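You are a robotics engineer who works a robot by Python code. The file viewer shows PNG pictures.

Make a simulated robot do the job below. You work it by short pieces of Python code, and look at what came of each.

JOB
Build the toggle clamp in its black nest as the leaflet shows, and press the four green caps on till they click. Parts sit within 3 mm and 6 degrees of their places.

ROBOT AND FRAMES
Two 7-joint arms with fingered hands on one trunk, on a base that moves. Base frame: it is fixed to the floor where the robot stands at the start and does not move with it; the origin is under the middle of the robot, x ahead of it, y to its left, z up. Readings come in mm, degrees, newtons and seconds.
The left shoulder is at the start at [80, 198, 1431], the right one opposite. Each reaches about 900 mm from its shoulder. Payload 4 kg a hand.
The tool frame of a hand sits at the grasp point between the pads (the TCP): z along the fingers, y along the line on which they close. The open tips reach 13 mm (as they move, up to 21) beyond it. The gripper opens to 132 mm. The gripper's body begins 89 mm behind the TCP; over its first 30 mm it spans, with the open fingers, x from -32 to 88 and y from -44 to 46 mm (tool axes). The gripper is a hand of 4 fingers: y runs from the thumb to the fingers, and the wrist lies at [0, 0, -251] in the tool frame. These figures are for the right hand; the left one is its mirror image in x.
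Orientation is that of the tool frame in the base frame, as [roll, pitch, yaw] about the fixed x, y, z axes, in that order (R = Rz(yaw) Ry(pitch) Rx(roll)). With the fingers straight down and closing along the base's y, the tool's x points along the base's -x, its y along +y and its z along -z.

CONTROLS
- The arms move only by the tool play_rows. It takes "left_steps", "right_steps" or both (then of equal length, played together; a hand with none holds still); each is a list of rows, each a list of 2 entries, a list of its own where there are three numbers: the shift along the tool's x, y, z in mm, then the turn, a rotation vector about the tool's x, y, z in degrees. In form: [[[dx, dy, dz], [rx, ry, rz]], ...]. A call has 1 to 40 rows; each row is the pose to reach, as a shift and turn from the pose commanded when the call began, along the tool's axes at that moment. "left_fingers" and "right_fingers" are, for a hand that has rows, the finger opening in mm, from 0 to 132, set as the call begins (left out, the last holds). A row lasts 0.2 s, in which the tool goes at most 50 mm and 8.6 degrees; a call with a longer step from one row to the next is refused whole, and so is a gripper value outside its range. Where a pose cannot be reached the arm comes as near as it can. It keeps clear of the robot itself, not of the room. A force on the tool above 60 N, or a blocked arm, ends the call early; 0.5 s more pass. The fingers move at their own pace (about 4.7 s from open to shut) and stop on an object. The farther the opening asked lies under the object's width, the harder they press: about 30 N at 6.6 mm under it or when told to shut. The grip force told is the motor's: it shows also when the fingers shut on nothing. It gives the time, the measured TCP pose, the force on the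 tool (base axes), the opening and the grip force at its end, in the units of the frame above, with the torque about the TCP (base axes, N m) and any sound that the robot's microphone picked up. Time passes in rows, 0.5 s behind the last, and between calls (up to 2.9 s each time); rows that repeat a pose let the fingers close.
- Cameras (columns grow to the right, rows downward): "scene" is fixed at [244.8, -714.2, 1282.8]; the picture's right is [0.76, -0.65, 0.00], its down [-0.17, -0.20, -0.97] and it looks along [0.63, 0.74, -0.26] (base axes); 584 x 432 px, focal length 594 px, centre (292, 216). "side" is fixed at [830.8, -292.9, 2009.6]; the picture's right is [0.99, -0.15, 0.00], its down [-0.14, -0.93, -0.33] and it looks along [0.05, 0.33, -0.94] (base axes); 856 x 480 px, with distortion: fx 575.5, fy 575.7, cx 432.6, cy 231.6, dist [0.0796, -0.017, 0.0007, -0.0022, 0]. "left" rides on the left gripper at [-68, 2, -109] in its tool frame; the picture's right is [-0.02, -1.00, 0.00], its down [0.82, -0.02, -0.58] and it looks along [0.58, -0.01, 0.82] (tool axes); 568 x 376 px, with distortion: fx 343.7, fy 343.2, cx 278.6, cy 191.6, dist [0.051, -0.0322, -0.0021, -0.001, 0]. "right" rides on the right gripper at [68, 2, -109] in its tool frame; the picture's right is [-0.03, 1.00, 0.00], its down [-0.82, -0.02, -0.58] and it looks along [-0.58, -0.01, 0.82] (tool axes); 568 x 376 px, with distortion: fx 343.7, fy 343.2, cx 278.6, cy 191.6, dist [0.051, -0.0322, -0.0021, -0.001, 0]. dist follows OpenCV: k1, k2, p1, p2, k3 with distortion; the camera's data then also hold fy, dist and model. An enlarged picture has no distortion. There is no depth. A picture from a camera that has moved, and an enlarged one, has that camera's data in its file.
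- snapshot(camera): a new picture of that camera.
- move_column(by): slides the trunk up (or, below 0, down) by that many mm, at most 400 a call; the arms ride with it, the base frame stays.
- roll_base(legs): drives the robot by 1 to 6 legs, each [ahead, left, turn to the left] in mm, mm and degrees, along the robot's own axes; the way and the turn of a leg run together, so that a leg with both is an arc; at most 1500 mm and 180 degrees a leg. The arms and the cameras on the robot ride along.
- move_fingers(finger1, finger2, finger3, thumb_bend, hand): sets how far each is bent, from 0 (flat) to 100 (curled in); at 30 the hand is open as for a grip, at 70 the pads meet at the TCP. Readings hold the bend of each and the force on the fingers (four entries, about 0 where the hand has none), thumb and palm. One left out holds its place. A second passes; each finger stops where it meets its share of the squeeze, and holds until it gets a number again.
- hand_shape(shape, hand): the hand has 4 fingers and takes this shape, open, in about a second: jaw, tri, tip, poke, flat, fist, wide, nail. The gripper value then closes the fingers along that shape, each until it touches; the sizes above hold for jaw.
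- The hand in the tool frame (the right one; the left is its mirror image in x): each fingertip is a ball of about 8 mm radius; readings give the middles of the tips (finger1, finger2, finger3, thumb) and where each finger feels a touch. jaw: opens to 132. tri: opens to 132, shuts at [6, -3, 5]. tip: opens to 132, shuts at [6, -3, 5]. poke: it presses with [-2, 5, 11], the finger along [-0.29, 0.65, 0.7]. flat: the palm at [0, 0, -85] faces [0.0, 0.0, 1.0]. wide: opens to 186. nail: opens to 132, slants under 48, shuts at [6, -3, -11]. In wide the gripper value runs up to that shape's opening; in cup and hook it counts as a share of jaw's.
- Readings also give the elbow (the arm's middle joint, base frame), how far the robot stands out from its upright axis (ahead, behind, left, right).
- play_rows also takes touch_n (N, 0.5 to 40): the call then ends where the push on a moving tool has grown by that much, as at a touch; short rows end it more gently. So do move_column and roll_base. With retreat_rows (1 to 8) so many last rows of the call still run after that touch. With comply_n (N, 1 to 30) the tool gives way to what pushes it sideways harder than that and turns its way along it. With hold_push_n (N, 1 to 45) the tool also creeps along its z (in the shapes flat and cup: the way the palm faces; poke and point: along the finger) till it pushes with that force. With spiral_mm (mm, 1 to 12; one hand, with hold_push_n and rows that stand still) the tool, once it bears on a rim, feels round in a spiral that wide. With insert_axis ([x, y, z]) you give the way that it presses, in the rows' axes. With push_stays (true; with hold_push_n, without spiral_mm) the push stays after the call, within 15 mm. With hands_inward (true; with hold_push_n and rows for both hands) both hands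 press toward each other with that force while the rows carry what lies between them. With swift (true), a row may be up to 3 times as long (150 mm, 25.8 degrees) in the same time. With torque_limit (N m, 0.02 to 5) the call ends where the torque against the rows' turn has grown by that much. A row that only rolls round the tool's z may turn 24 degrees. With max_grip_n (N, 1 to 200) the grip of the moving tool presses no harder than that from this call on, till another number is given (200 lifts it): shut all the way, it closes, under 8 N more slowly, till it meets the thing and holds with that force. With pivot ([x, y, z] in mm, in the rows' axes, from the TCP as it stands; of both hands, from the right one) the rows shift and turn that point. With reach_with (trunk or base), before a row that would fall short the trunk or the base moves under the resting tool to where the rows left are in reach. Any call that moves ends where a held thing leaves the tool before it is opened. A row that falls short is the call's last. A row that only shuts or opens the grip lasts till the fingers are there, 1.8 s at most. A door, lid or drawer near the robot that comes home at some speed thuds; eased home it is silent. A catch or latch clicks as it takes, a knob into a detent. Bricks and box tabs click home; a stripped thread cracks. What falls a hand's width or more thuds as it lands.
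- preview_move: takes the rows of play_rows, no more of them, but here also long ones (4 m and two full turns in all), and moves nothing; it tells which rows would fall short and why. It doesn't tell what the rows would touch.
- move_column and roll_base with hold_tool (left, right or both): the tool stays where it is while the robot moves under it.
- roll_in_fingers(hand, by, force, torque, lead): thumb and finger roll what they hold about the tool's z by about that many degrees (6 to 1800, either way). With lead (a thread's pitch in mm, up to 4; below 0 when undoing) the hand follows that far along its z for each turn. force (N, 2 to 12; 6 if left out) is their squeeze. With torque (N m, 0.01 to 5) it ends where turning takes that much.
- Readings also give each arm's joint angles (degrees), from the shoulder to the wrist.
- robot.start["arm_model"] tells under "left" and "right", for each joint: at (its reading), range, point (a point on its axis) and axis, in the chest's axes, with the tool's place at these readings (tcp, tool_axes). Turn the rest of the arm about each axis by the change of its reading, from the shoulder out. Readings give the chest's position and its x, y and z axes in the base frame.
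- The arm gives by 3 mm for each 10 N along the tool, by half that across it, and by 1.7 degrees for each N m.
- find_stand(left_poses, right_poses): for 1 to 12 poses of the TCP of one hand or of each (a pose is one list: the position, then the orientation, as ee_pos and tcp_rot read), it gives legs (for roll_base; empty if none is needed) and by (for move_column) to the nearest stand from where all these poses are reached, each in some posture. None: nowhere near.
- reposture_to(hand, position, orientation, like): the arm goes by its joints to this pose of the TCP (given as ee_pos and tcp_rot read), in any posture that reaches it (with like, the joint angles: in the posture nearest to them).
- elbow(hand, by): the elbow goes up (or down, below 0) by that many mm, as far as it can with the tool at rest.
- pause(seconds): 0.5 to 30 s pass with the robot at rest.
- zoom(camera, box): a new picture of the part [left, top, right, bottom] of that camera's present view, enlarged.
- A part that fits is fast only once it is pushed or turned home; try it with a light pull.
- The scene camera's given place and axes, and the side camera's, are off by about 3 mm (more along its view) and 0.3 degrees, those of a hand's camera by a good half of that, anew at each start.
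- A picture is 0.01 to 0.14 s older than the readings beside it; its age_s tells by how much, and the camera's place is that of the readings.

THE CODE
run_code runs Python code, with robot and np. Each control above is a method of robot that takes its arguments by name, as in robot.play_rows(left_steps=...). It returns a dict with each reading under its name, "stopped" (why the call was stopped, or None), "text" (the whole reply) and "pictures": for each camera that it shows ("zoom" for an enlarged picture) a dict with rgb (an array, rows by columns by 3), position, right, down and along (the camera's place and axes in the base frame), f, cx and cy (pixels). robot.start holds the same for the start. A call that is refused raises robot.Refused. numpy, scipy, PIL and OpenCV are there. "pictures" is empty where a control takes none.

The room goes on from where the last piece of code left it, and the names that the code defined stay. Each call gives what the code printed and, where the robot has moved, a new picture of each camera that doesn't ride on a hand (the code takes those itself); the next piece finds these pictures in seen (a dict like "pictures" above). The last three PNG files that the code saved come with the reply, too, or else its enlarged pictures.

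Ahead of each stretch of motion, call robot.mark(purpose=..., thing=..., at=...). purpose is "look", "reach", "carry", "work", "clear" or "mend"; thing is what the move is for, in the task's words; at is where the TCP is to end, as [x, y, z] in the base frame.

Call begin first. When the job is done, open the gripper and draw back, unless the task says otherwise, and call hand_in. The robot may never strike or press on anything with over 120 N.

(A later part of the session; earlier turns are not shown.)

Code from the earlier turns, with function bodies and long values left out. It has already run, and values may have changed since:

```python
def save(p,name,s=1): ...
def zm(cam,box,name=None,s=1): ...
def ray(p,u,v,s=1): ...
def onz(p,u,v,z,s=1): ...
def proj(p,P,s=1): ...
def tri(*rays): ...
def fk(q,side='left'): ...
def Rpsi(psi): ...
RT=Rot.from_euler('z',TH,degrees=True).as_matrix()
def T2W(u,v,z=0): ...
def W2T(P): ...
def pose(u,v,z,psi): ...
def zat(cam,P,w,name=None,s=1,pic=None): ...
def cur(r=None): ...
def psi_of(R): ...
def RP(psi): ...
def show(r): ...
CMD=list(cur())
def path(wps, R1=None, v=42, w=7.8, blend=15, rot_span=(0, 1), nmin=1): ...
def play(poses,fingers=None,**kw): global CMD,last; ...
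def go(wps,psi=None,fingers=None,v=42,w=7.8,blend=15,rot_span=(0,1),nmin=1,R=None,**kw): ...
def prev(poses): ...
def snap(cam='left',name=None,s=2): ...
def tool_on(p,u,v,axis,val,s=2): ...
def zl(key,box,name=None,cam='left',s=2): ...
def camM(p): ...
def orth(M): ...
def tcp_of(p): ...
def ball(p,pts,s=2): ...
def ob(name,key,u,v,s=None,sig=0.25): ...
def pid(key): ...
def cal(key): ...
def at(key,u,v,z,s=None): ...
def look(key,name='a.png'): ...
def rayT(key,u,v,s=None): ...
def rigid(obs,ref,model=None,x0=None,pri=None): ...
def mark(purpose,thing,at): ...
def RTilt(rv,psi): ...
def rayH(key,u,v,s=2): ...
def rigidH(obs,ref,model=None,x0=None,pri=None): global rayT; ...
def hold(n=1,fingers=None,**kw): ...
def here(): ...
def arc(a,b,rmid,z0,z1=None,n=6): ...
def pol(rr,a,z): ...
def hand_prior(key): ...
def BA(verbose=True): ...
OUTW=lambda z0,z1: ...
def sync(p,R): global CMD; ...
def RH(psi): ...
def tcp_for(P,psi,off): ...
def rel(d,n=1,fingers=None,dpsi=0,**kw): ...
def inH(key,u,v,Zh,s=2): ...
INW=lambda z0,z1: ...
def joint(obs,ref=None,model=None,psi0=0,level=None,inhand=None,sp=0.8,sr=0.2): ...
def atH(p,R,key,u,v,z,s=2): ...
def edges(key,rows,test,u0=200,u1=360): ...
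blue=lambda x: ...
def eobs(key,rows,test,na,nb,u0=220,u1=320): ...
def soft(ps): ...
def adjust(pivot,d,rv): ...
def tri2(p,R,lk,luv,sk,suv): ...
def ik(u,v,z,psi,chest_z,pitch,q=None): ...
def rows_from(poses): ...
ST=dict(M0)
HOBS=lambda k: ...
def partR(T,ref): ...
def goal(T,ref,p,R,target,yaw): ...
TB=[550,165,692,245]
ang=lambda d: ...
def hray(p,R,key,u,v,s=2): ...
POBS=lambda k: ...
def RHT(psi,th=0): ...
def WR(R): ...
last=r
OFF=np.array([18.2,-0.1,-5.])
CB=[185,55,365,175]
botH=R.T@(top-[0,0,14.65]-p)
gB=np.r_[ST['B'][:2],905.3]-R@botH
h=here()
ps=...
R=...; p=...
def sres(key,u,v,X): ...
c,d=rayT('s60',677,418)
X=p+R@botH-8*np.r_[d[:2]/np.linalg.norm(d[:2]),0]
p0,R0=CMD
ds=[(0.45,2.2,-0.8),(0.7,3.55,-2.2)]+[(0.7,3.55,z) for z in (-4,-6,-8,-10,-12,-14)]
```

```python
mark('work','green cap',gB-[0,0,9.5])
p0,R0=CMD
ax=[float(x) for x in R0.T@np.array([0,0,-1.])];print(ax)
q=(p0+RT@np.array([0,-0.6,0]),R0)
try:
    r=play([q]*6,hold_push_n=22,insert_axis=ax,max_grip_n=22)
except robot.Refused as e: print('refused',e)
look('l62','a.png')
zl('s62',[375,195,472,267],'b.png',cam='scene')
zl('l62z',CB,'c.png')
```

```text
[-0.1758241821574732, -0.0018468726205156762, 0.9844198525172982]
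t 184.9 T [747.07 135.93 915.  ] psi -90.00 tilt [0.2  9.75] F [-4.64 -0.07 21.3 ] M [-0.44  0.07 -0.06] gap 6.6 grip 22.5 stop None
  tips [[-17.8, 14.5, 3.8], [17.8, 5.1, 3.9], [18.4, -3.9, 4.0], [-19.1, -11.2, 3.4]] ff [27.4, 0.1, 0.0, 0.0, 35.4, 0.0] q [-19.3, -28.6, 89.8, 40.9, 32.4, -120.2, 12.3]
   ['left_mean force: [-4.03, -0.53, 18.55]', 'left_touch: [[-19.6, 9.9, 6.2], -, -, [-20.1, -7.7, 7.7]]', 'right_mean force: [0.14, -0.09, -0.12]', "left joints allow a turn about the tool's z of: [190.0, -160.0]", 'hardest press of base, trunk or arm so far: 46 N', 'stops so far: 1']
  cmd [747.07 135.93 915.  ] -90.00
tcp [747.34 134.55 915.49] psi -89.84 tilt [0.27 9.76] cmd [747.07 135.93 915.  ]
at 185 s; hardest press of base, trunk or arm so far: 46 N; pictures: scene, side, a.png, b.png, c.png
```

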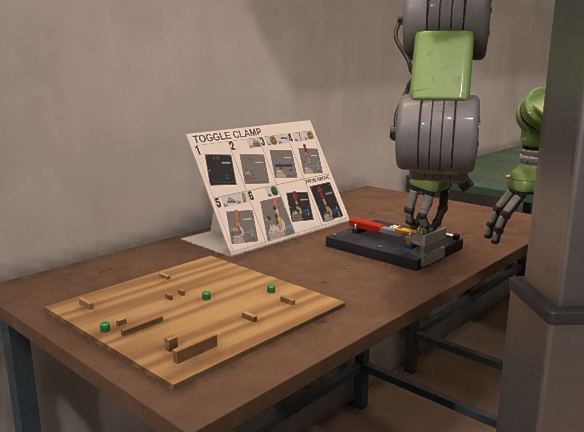

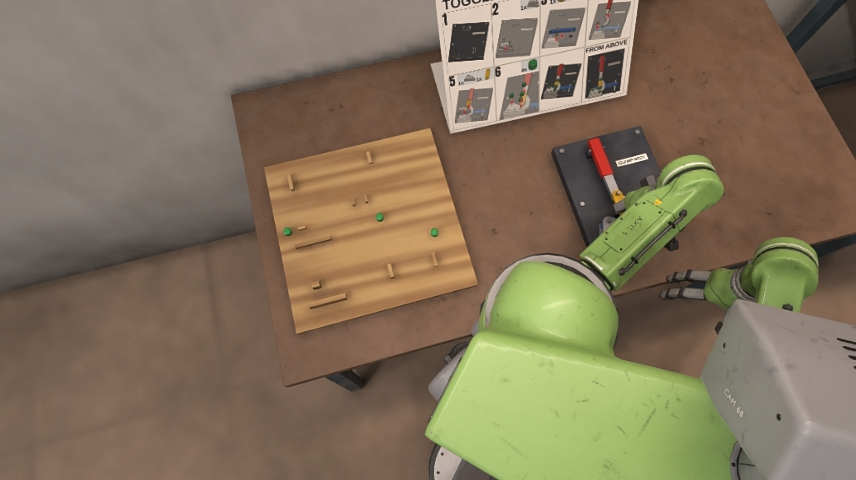

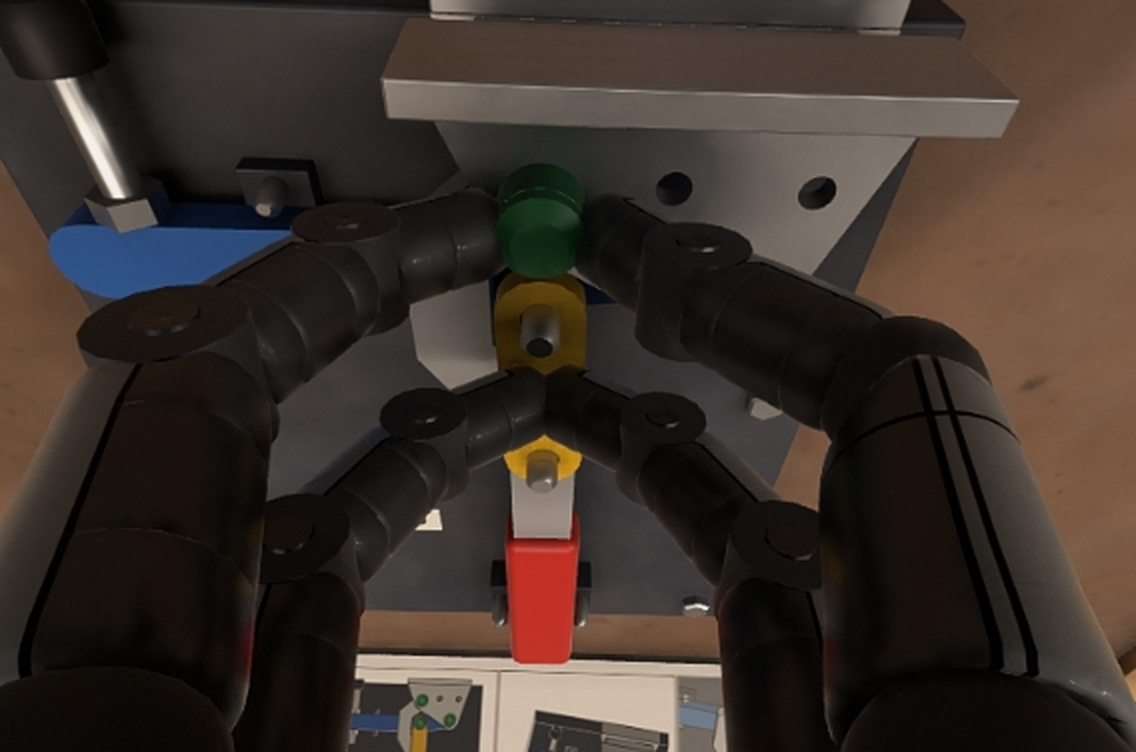

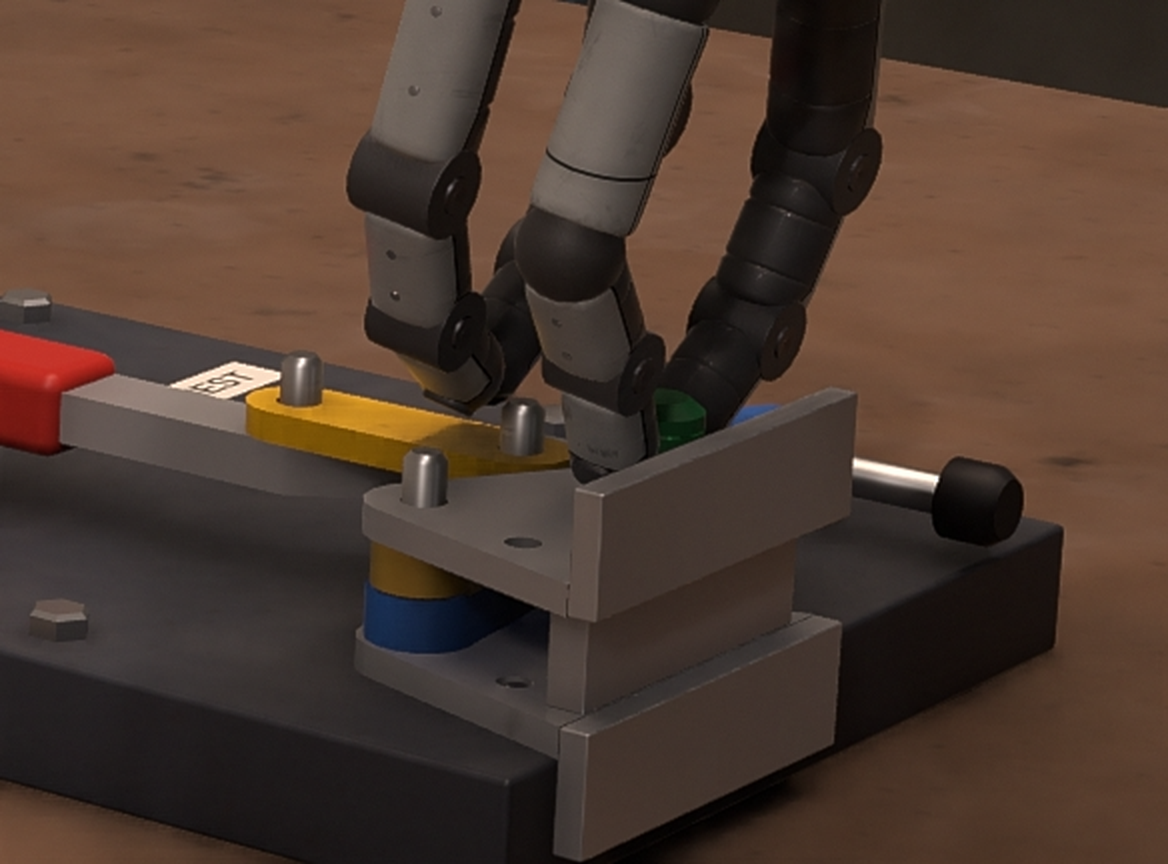

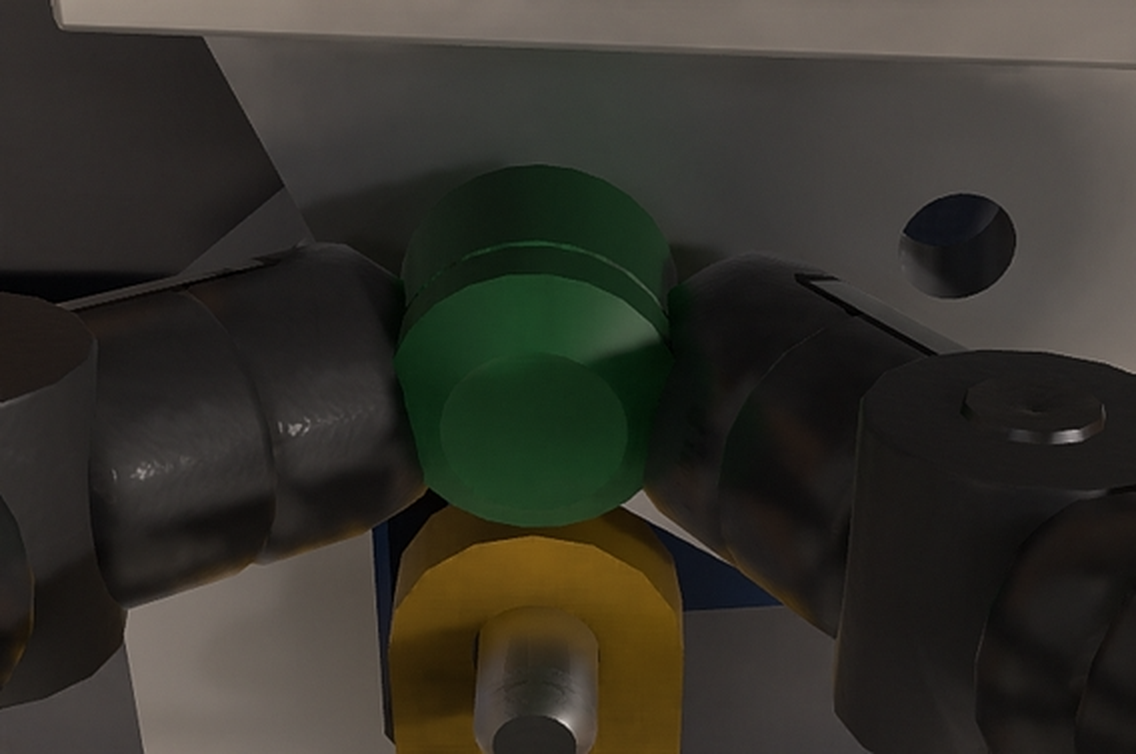

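```python
print(last['text']);print(last.keys())
for k,o,t in [('61',[('S','D','l61',542,477),('S','C','l61z',537,719),('S','na2','l61',267,204),('S','ph1','l61z',955,224),('S','ph2','l61',814,186)],(542,417)),('62',[('S','D','l62',542,486),('S','C','l62',540,347),('S','na2','l62',264,211),('S','ph1','l62z',957,246),('S','ph2','l62',817,193)],(534,430))]:
    p,R=joint(o);c,d=rayH('l'+k+'z',*t);c=p+R@c;d=R@d
    print(c+d*(ST['B'][1]-c[1])/d[1])
zl('s62z',[410,215,450,245],'b.png',cam='scene')
```

```text
time: 184.9
left_ee_pos: [1286.5, 61.9, 915.0]
left_tcp_rot: [179.8, -9.8, 96.6]
left_contact_force: [-4.6, -0.6, 21.3]
left_mean force: [-4.03, -0.53, 18.55]
left_torque: [-0.45, 0.02, -0.06]
left_finger_gap: 6.6
left_grasp_force: 22.5
left_shape: jaw
left_bend: [67.0, 71.0, 72.0, 67.0]
left_finger forces: [27.4, 0.1, 0.0, 0.0, 35.4, 0.0]
left_fingertips: [[-17.8, 14.5, 3.8], [17.8, 5.1, 3.9], [18.4, -3.9, 4.0], [-19.1, -11.2, 3.4]]
left_touch: [[-19.6, 9.9, 6.2], -, -, [-20.1, -7.7, 7.7]]
left_joint angles: [-19.3, -28.6, 89.8, 40.9, 32.4, -120.2, 12.3]
left_elbow: [1036.8, -144.9, 1131.5]
right_ee_pos: [1376.8, -137.5, 922.9]
right_tcp_rot: [-179.9, 0.2, -126.7]
right_contact_force: [-0.5, 0.3, -0.4]
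right_mean force: [0.14, -0.09, -0.12]
right_torque: [0.02, 0.0, -0.02]
right_finger_gap: 131.9
right_grasp_force: 0.1
right_shape: jaw
right_bend: [30.0, 30.0, 30.0, 30.0]
right_finger forces: [0.1, 0.0, 0.0, 0.0, 0.1, 0.0]
right_fingertips: [[18.2, 74.8, 5.1], [-17.5, 73.4, 4.9], [-18.4, -73.4, 4.8], [18.3, -73.7, 4.8]]
right_joint angles: [-19.3, -36.6, 69.9, 82.3, 66.6, -155.7, -4.1]
right_elbow: [1287.8, -413.5, 1072.1]
left joints allow a turn about the tool's z of: [190.0, -160.0]
trunk travel left (down, up): [-739.0, 101.0]
robot x, y, heading: [1076.9, -381.9, 53.0]
stands out: [529.0, 275.0, 294.0, 301.0]
chest position: [1076.0, -381.4, 1330.1]
chest axes: [[0.6002, 0.7998, 0.0012], [-0.7998, 0.6002, -0.0001], [-0.0008, -0.0009, 1.0]]
hardest press of base, trunk or arm so far: 46 N
stops so far: 1
dict_keys(['stopped', 'text', 'time', 'left_ee_pos', 'left_tcp_rot', 'left_contact_force', 'left_mean force', 'left_torque', 'left_finger_gap', 'left_grasp_force', 'left_shape', 'left_bend', 'left_finger forces', 'left_fingertips', 'left_touch', 'left_joint angles', 'left_elbow', 'right_ee_pos', 'right_tcp_rot', 'right_contact_force', 'right_mean force', 'right_torque', 'right_finger_gap', 'right_grasp_force', 'right_shape', 'right_bend', 'right_finger forces', 'right_fingertips', 'right_joint angles', 'right_elbow', "left joints allow a turn about the tool's z of", 'trunk travel left (down, up)', 'robot x, y, heading', 'stands out', 'chest position', 'chest axes', 'hardest press of base, trunk or arm so far', 'stops so far', 'pictures'])
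hand [747.41 134.84 917.36] d [-0.59  0.21  0.31  0.09  0.05  0.13] cmd [747.07 135.93 915.  ] res/sig [0.6, 0.4, 0.6, 0.6, 0.2]
[748.77 117.21 912.15]
hand [747.22 134.88 914.9 ] d [ 0.01 -0.37 -0.34  0.08  0.06  0.1 ] cmd [747.07 135.93 915.  ] res/sig [0.4, 1.1, 0.9, 0.8, 0.1]
[748.95 117.21 911.06]
at 185 s; hardest press of base, trunk or arm so far: 46 N; pictures: b.png
```

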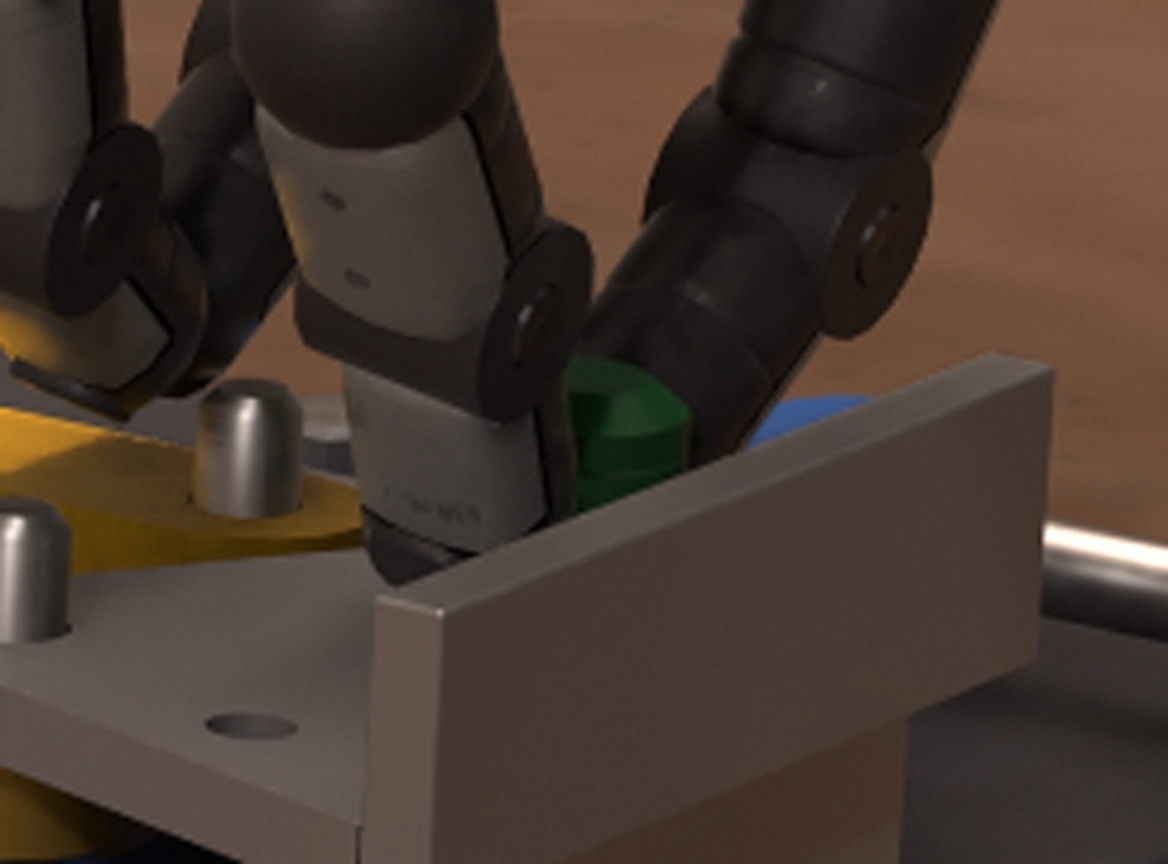

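```python
sync(p,R)
p0,R0=CMD
r=play([(p0+np.array([0,0,d]),R0) for d in (4,7,8)],21,max_grip_n=200)
look('l63','a.png')
zl('s63',[375,195,472,267],'b.png',cam='scene')
zl('l63z',CB,'c.png')
```

```text
t 186.0 T [748.19 135.1  915.4 ] psi -89.90 tilt [0.08 9.95] F [ 2.05 -0.54  5.3 ] M [-0.11  0.05  0.05] gap 22.3 grip 0.0 stop None
  tips [[-18.6, 21.1, 4.1], [18.9, 15.5, 5.2], [17.9, -15.0, 4.7], [-18.6, -16.0, 3.8]] ff [0.1, 0.1, 0.0, 0.1, 4.9, 0.0] q [-19.6, -28.8, 90.1, 40.9, 32.2, -120.4, 12.8]
   ['left_touch: [-, -, -, [-22.8, -16.6, 11.8]]', "left joints allow a turn about the tool's z of: [210.0, -160.0]", 'heard: snap', 'hardest press of base, trunk or arm so far: 46 N', 'stops so far: 1']
  cmd [747.22 134.88 922.9 ] -89.83
tcp [748.55 136.72 914.44] psi -89.77 tilt [-0.06  9.99] cmd [747.22 134.88 922.9 ]
at 186 s; hardest press of base, trunk or arm so far: 46 N; pictures: scene, side, a.png, b.png, c.png
```

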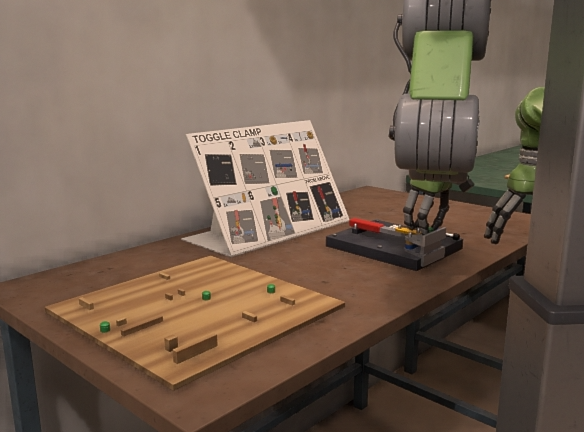

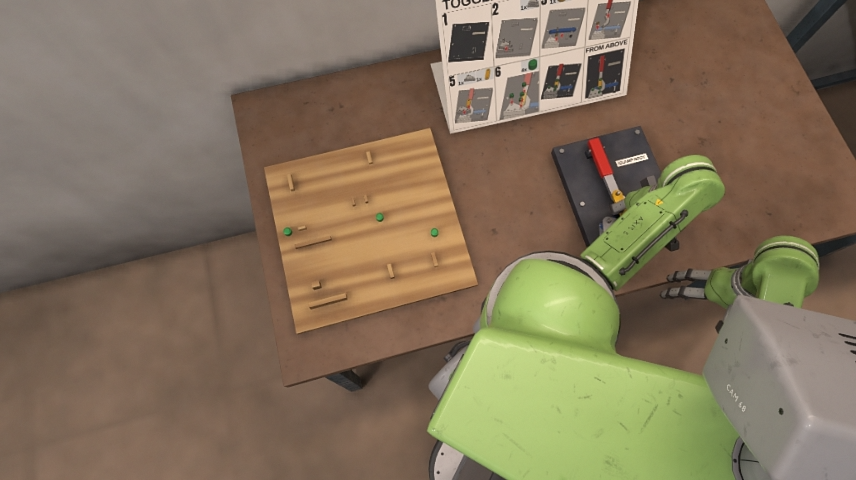

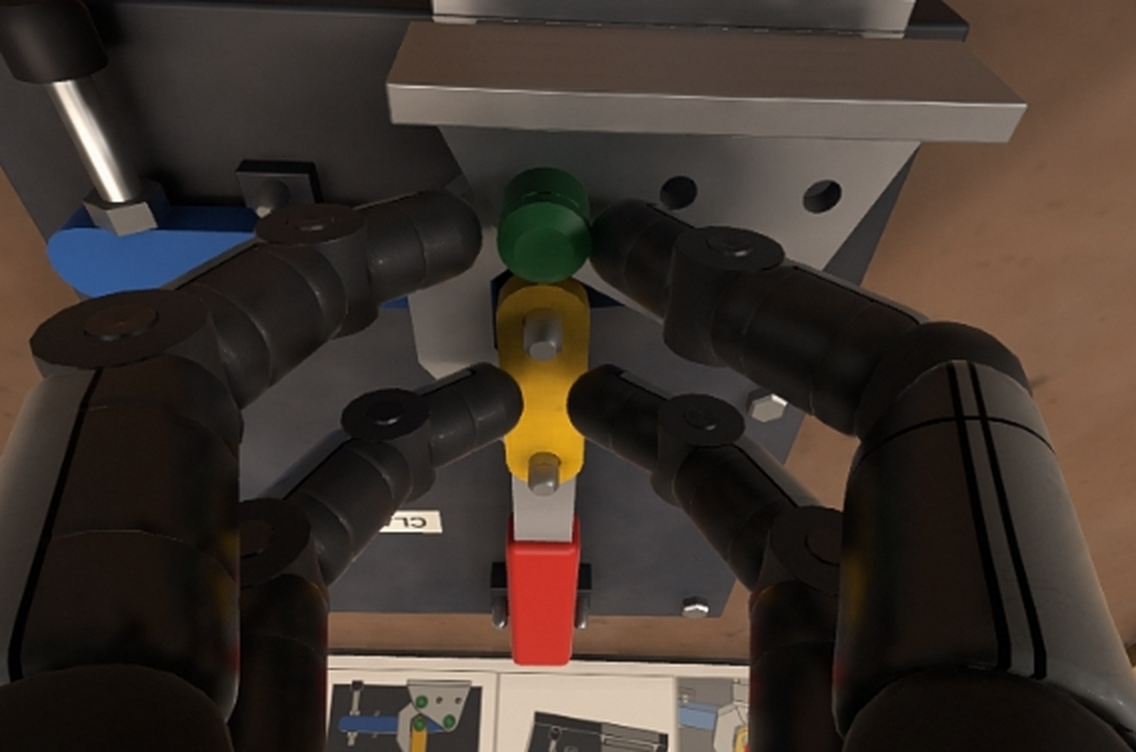

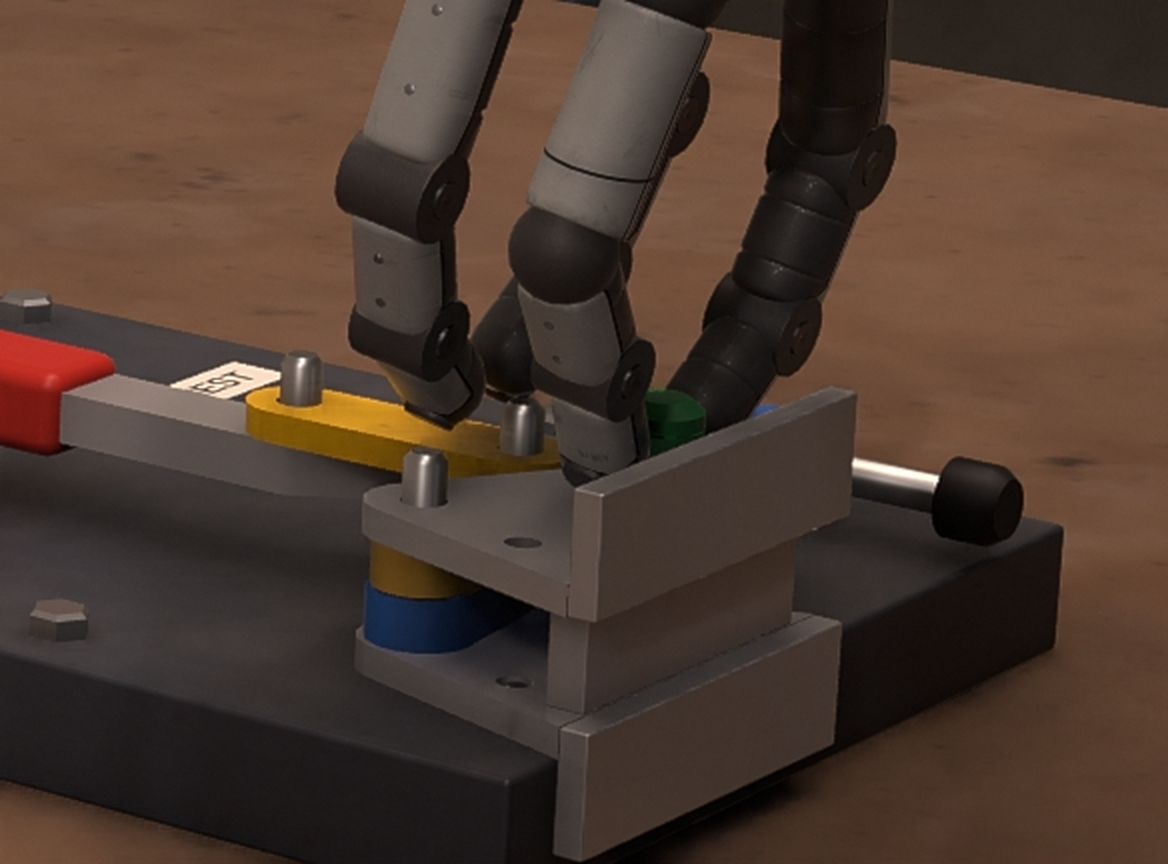

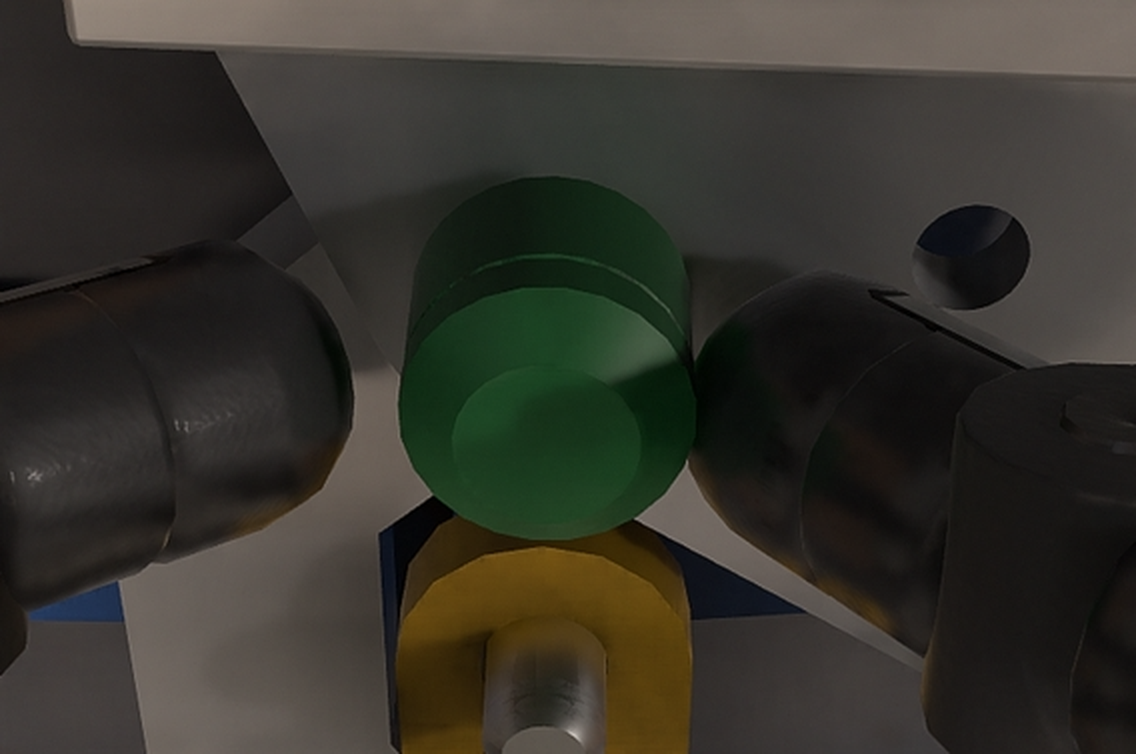

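```python
p0,R0=CMD
r=play([(p0+RT@np.array([-0.3,-0.3,d]),R0) for d in (4,4.2,4.2,4.2)],0,max_grip_n=6)
r=rel([0,0,3],3,touch_n=3)
look('l64','a.png')
zl('s64',[375,195,472,267],'b.png',cam='scene')
zl('l64z',CB,'c.png')
```

```text
t 187.9 T [747.28 135.11 915.1 ] psi -89.90 tilt [-0.02 10.05] F [ 0.74 -0.59  0.5 ] M [-0.01  0.01  0.05] gap 6.4 grip 5.5 stop None
  tips [[-17.9, 14.3, 5.0], [18.3, 6.3, 3.8], [18.1, -5.5, 5.1], [-17.8, -12.0, 5.0]] ff [5.9, 0.1, 0.0, 0.1, 5.2, 0.0] q [-19.7, -29.5, 90.6, 41.3, 32.1, -120.7, 13.0]
   ['left_mean force: [0.92, 0.22, 0.0]', 'left_touch: [[-19.9, 9.8, 4.8], -, -, [-19.1, -7.5, 5.9]]', 'right_mean force: [0.03, -0.1, 0.25]', "left joints allow a turn about the tool's z of: [210.0, -160.0]", 'hardest press of base, trunk or arm so far: 46 N', 'stops so far: 1']
  cmd [746.92 134.58 927.1 ] -89.83
t 189.3 T [746.86 135.86 915.8 ] psi -90.00 tilt [ 0.   10.15] F [ 0.96 -0.41  0.2 ] M [-0.   -0.02  0.04] gap 6.4 grip 6.2 stop stopped in row 3 (left hand): the force on the tool changed by as much as was asked; the commanded pose now lies on the row's line, as far along as the tool got
  tips [[-18.3, 15.8, 6.1], [18.3, 6.3, 3.8], [18.1, -5.5, 5.1], [-18.2, -11.0, 4.9]] ff [5.7, 0.0, 0.0, 0.0, 3.9, 0.0] q [-19.7, -29.7, 90.8, 41.4, 32.1, -120.8, 13.0]
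   ['left_touch: [[-19.4, 10.4, 5.8], -, -, [-18.1, -5.4, 4.4]]', "left joints allow a turn about the tool's z of: [210.0, -160.0]", 'hardest press of base, trunk or arm so far: 46 N', 'stops so far: 1', "stopped in row 3 (left hand): the force on the tool changed by as much as was asked; the commanded pose now lies on the row's line, as far along as the tool got"]
  cmd [746.86 135.86 915.8 ] -90.00
tcp [747.2  134.57 916.42] psi -89.75 tilt [-0.03 10.11] cmd [746.86 135.86 915.8 ]
at 189 s; hardest press of base, trunk or arm so far: 46 N; pictures: scene, side, a.png, b.png, c.png
```

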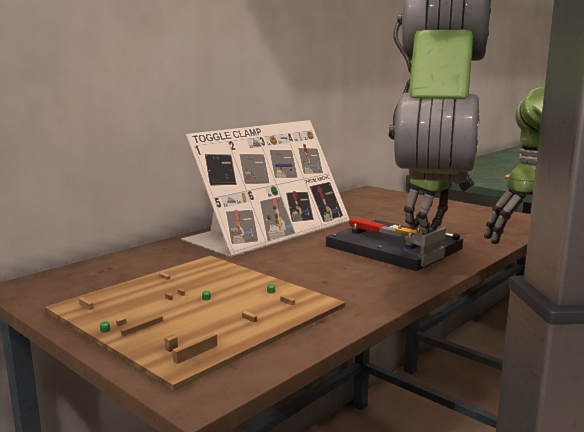

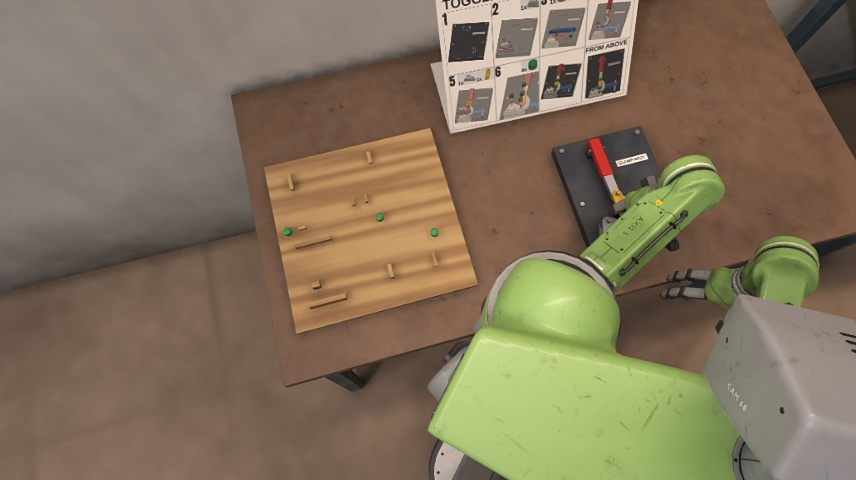

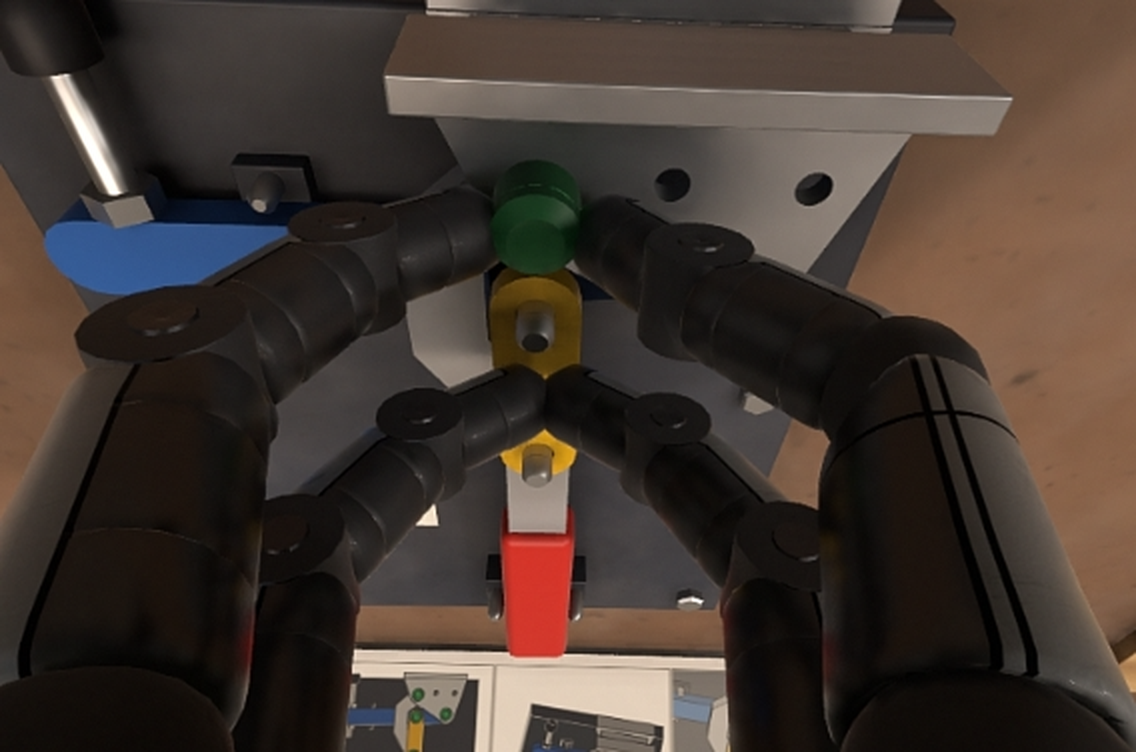

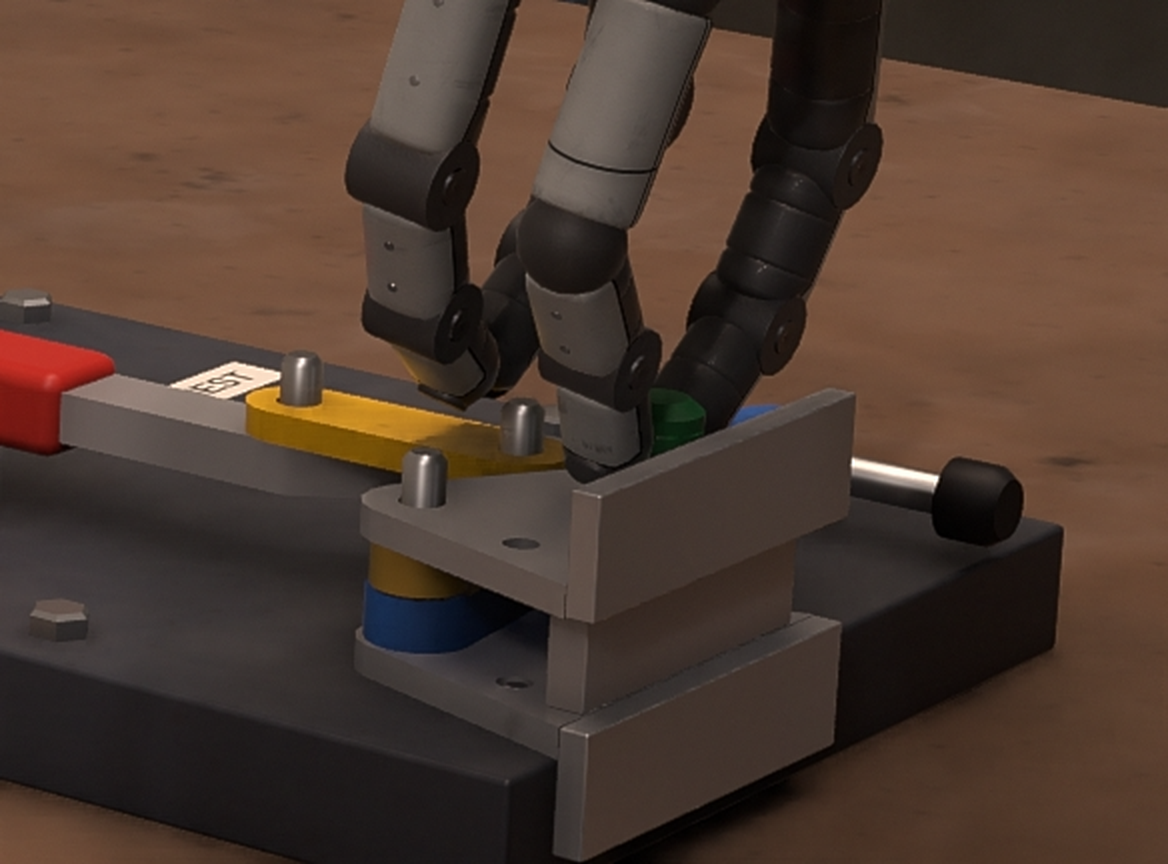

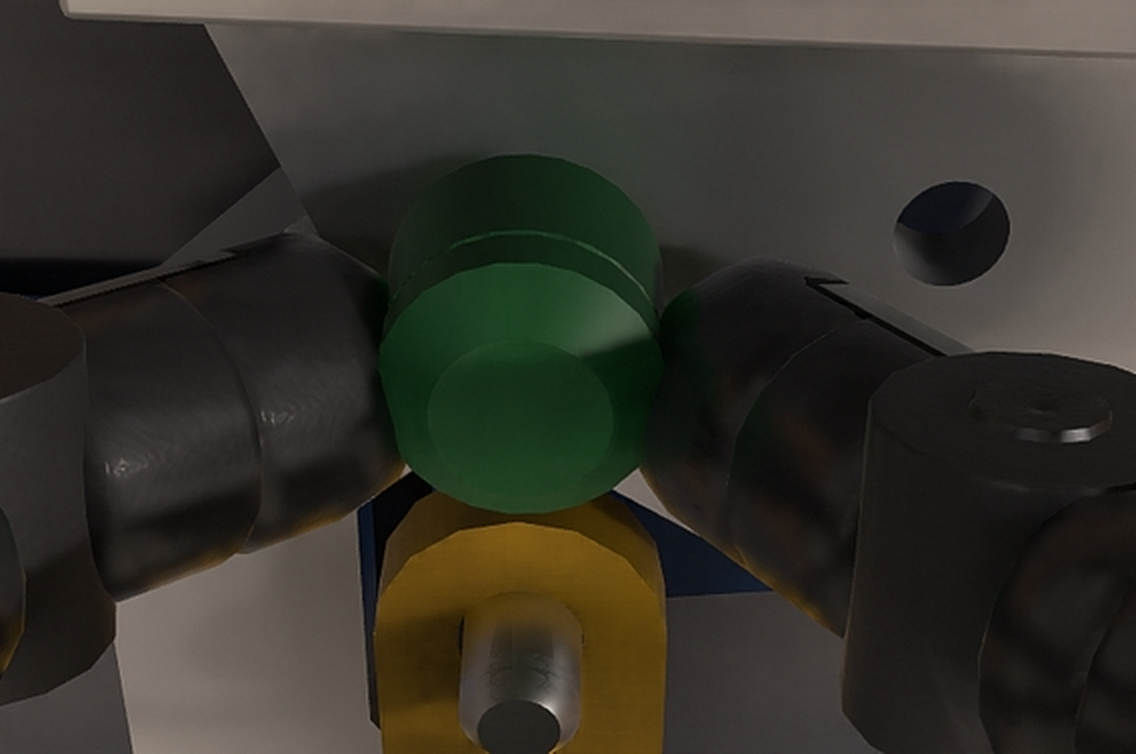

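```python
mark('clear','green cap',here()+[0,0,30])
r=rel([0,0,0.5],2,28,max_grip_n=200)
h=here()
Rc=RHT(-118,10);gc=np.r_[ST['cap3'][:2],860.6]-Rc@OFF
mark('reach','green cap',gc)
ps=soft(path([h+[0,0,34],pol(440,43,952),pol(450,58,950),pol(450,78,944),pol(440,96,930),gc+[0,0,42],gc+[0,0,8]],WR(Rc),v=40,blend=12,rot_span=(0.3,0.92)))
print(len(ps))
r=play(ps)
look('l65','a.png')
zl('s65',[158,250,255,322],'b.png',cam='scene')
zl('l65z',CB,'c.png')
```

```text
t 190.9 T [745.68 136.9  917.6 ] psi -90.00 tilt [ 0.   10.05] F [-0.4  -0.86  0.3 ] M [-0.01 -0.03 -0.02] gap 28.2 grip 0.1 stop None
  tips [[-19.0, 21.6, 4.4], [16.8, 21.3, 4.8], [18.4, -21.5, 5.1], [-17.0, -21.2, 5.1]] ff [0.1, 0.0, 0.0, 0.0, 0.0, 0.0] q [-19.6, -29.7, 90.9, 41.3, 32.3, -120.9, 13.0]
   ["left joints allow a turn about the tool's z of: [210.0, -160.0]", 'hardest press of base, trunk or arm so far: 46 N', 'stops so far: 1']
  cmd [746.86 135.86 916.3 ] -90.00
20
t 196.1 T [267.53 304.17 877.3 ] psi -118.10 tilt [4.6  8.82] F [ 0.73  0.22 -0.2 ] M [ 0.01 -0.   -0.02] gap 28.2 grip 0.2 stop None
  tips [[-19.0, 21.6, 4.4], [18.6, 22.2, 5.2], [17.7, -22.6, 5.3], [-17.0, -21.2, 5.1]] ff [0.0, 0.0, 0.0, 0.0, 0.0, 0.0] q [67.1, -25.7, 73.5, 55.2, 48.1, -119.0, -100.1]
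   ["left joints allow a turn about the tool's z of: [80.0, -280.0]", 'hardest press of base, trunk or arm so far: 46 N', 'stops so far: 1']
  cmd [267.6  303.99 876.68] -118.00
tcp [267.93 304.31 876.75] psi -117.92 tilt [4.49 8.78] cmd [267.6  303.99 876.68]
at 196 s; hardest press of base, trunk or arm so far: 46 N; pictures: scene, side, a.png, b.png, c.png
```

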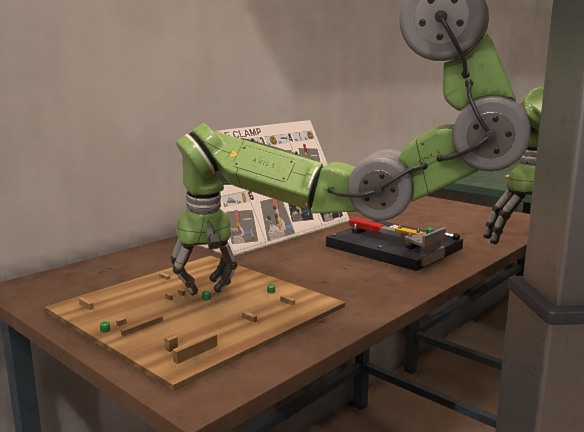

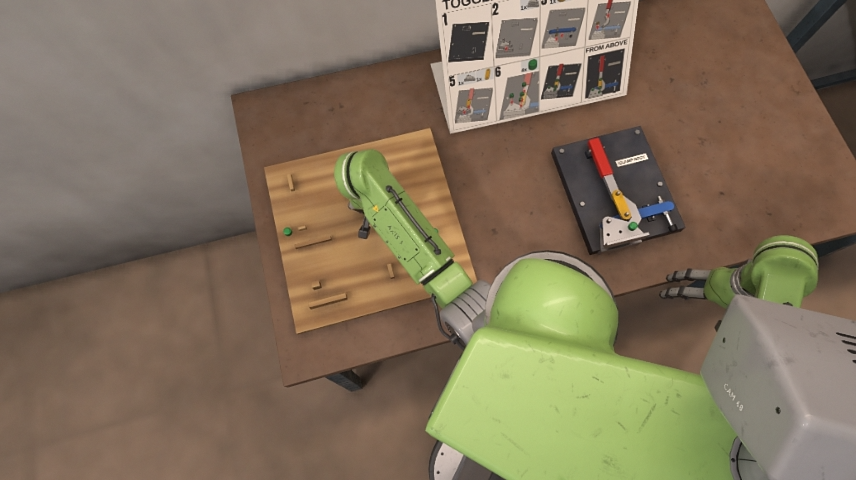

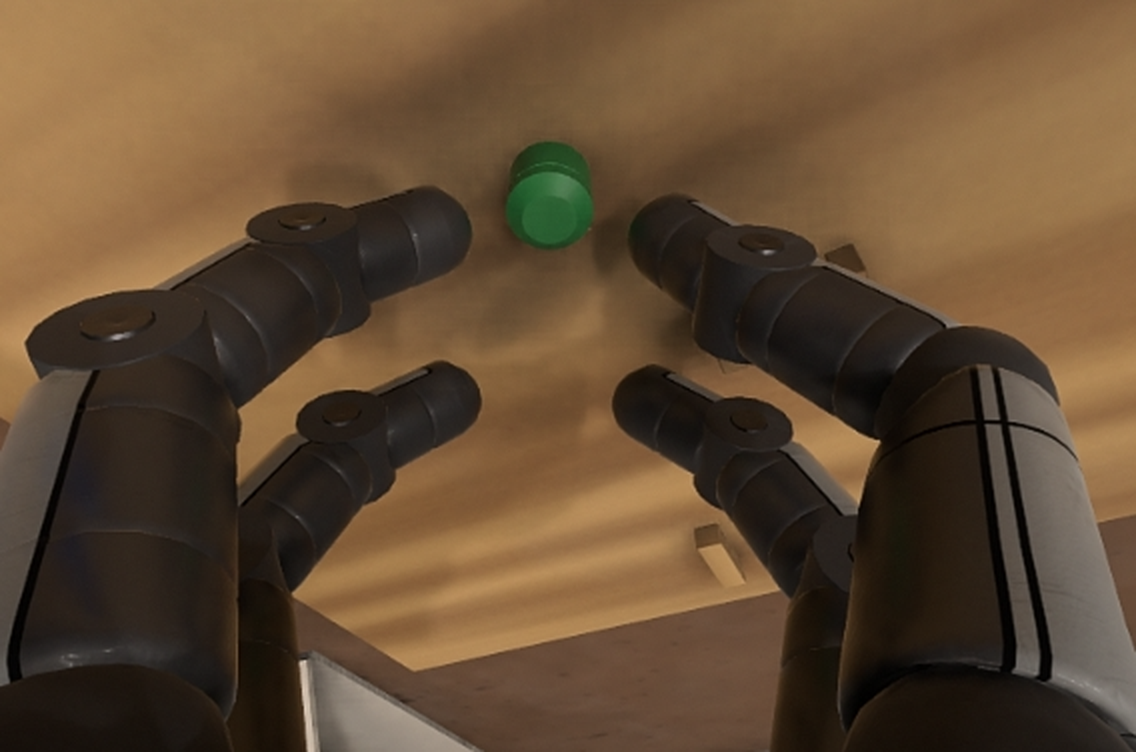

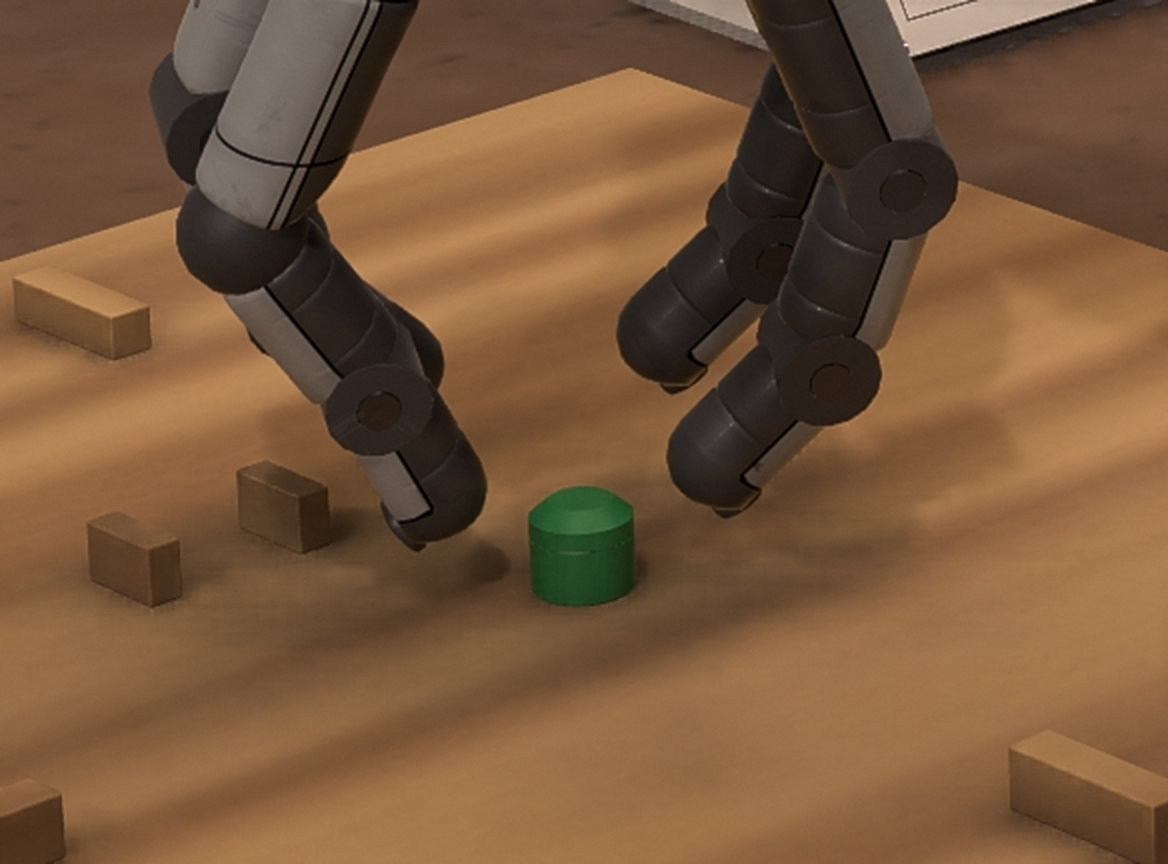

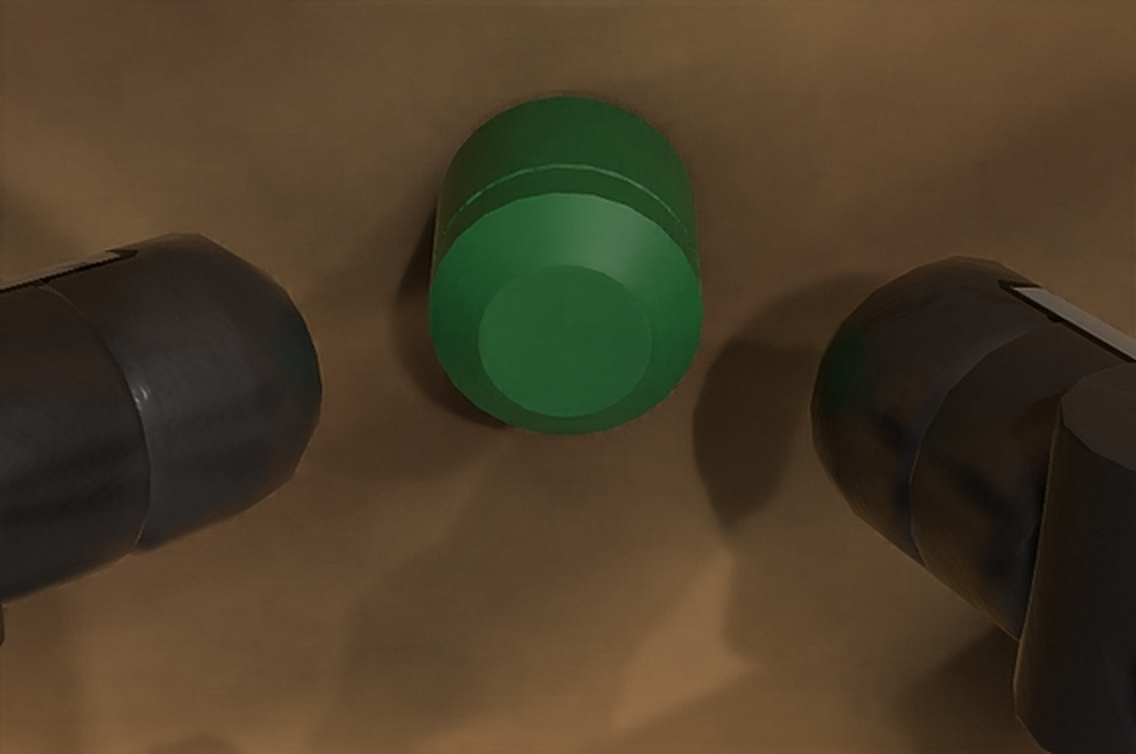

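```python
p,R=joint([('S','cap3','l65z',565,341)])
OFF=np.array([18.2,0.7,-5.])
for uv,h in (((719,457),(18.4,21.6,-5.2)),((666,332),(-18,21.6,-5))):
    c,d=rayT('s65',*uv);X=p+R@np.array(h);print(c+d*((X-c)@d)-X)
for z in (876,876.5,877.0):
    pp=np.r_[p[:2],z];cc=atH(pp,R,'l65z',565,341,863.15);print(z,np.r_[cc[:2],860.7]-(pp+R@OFF),np.linalg.norm(atH(pp,R,'l65z',429.5,311,860.6)-atH(pp,R,'l65z',703,317,860.6)))
zl('t65',TB,'a.png',cam='side',s=1.5)
zl('s65n',[375,195,472,267],'b.png',cam='scene')
```

```text
hand [267.43 304.11 876.87] d [-0.3  -0.13 -0.16  0.    0.   -0.  ] cmd [267.6  303.99 876.68] res/sig [0.1]
[-0.4  -0.41 -1.43]
[-0.54  0.09 -0.72]
876 [-0.77 -0.22 -7.23] 15.763056773759743
876.5 [-0.62  0.06 -7.73] 15.834410711835138
877.0 [-0.47  0.33 -8.23] 15.905764649910534
at 196 s; hardest press of base, trunk or arm so far: 46 N; pictures: a.png, b.png
```

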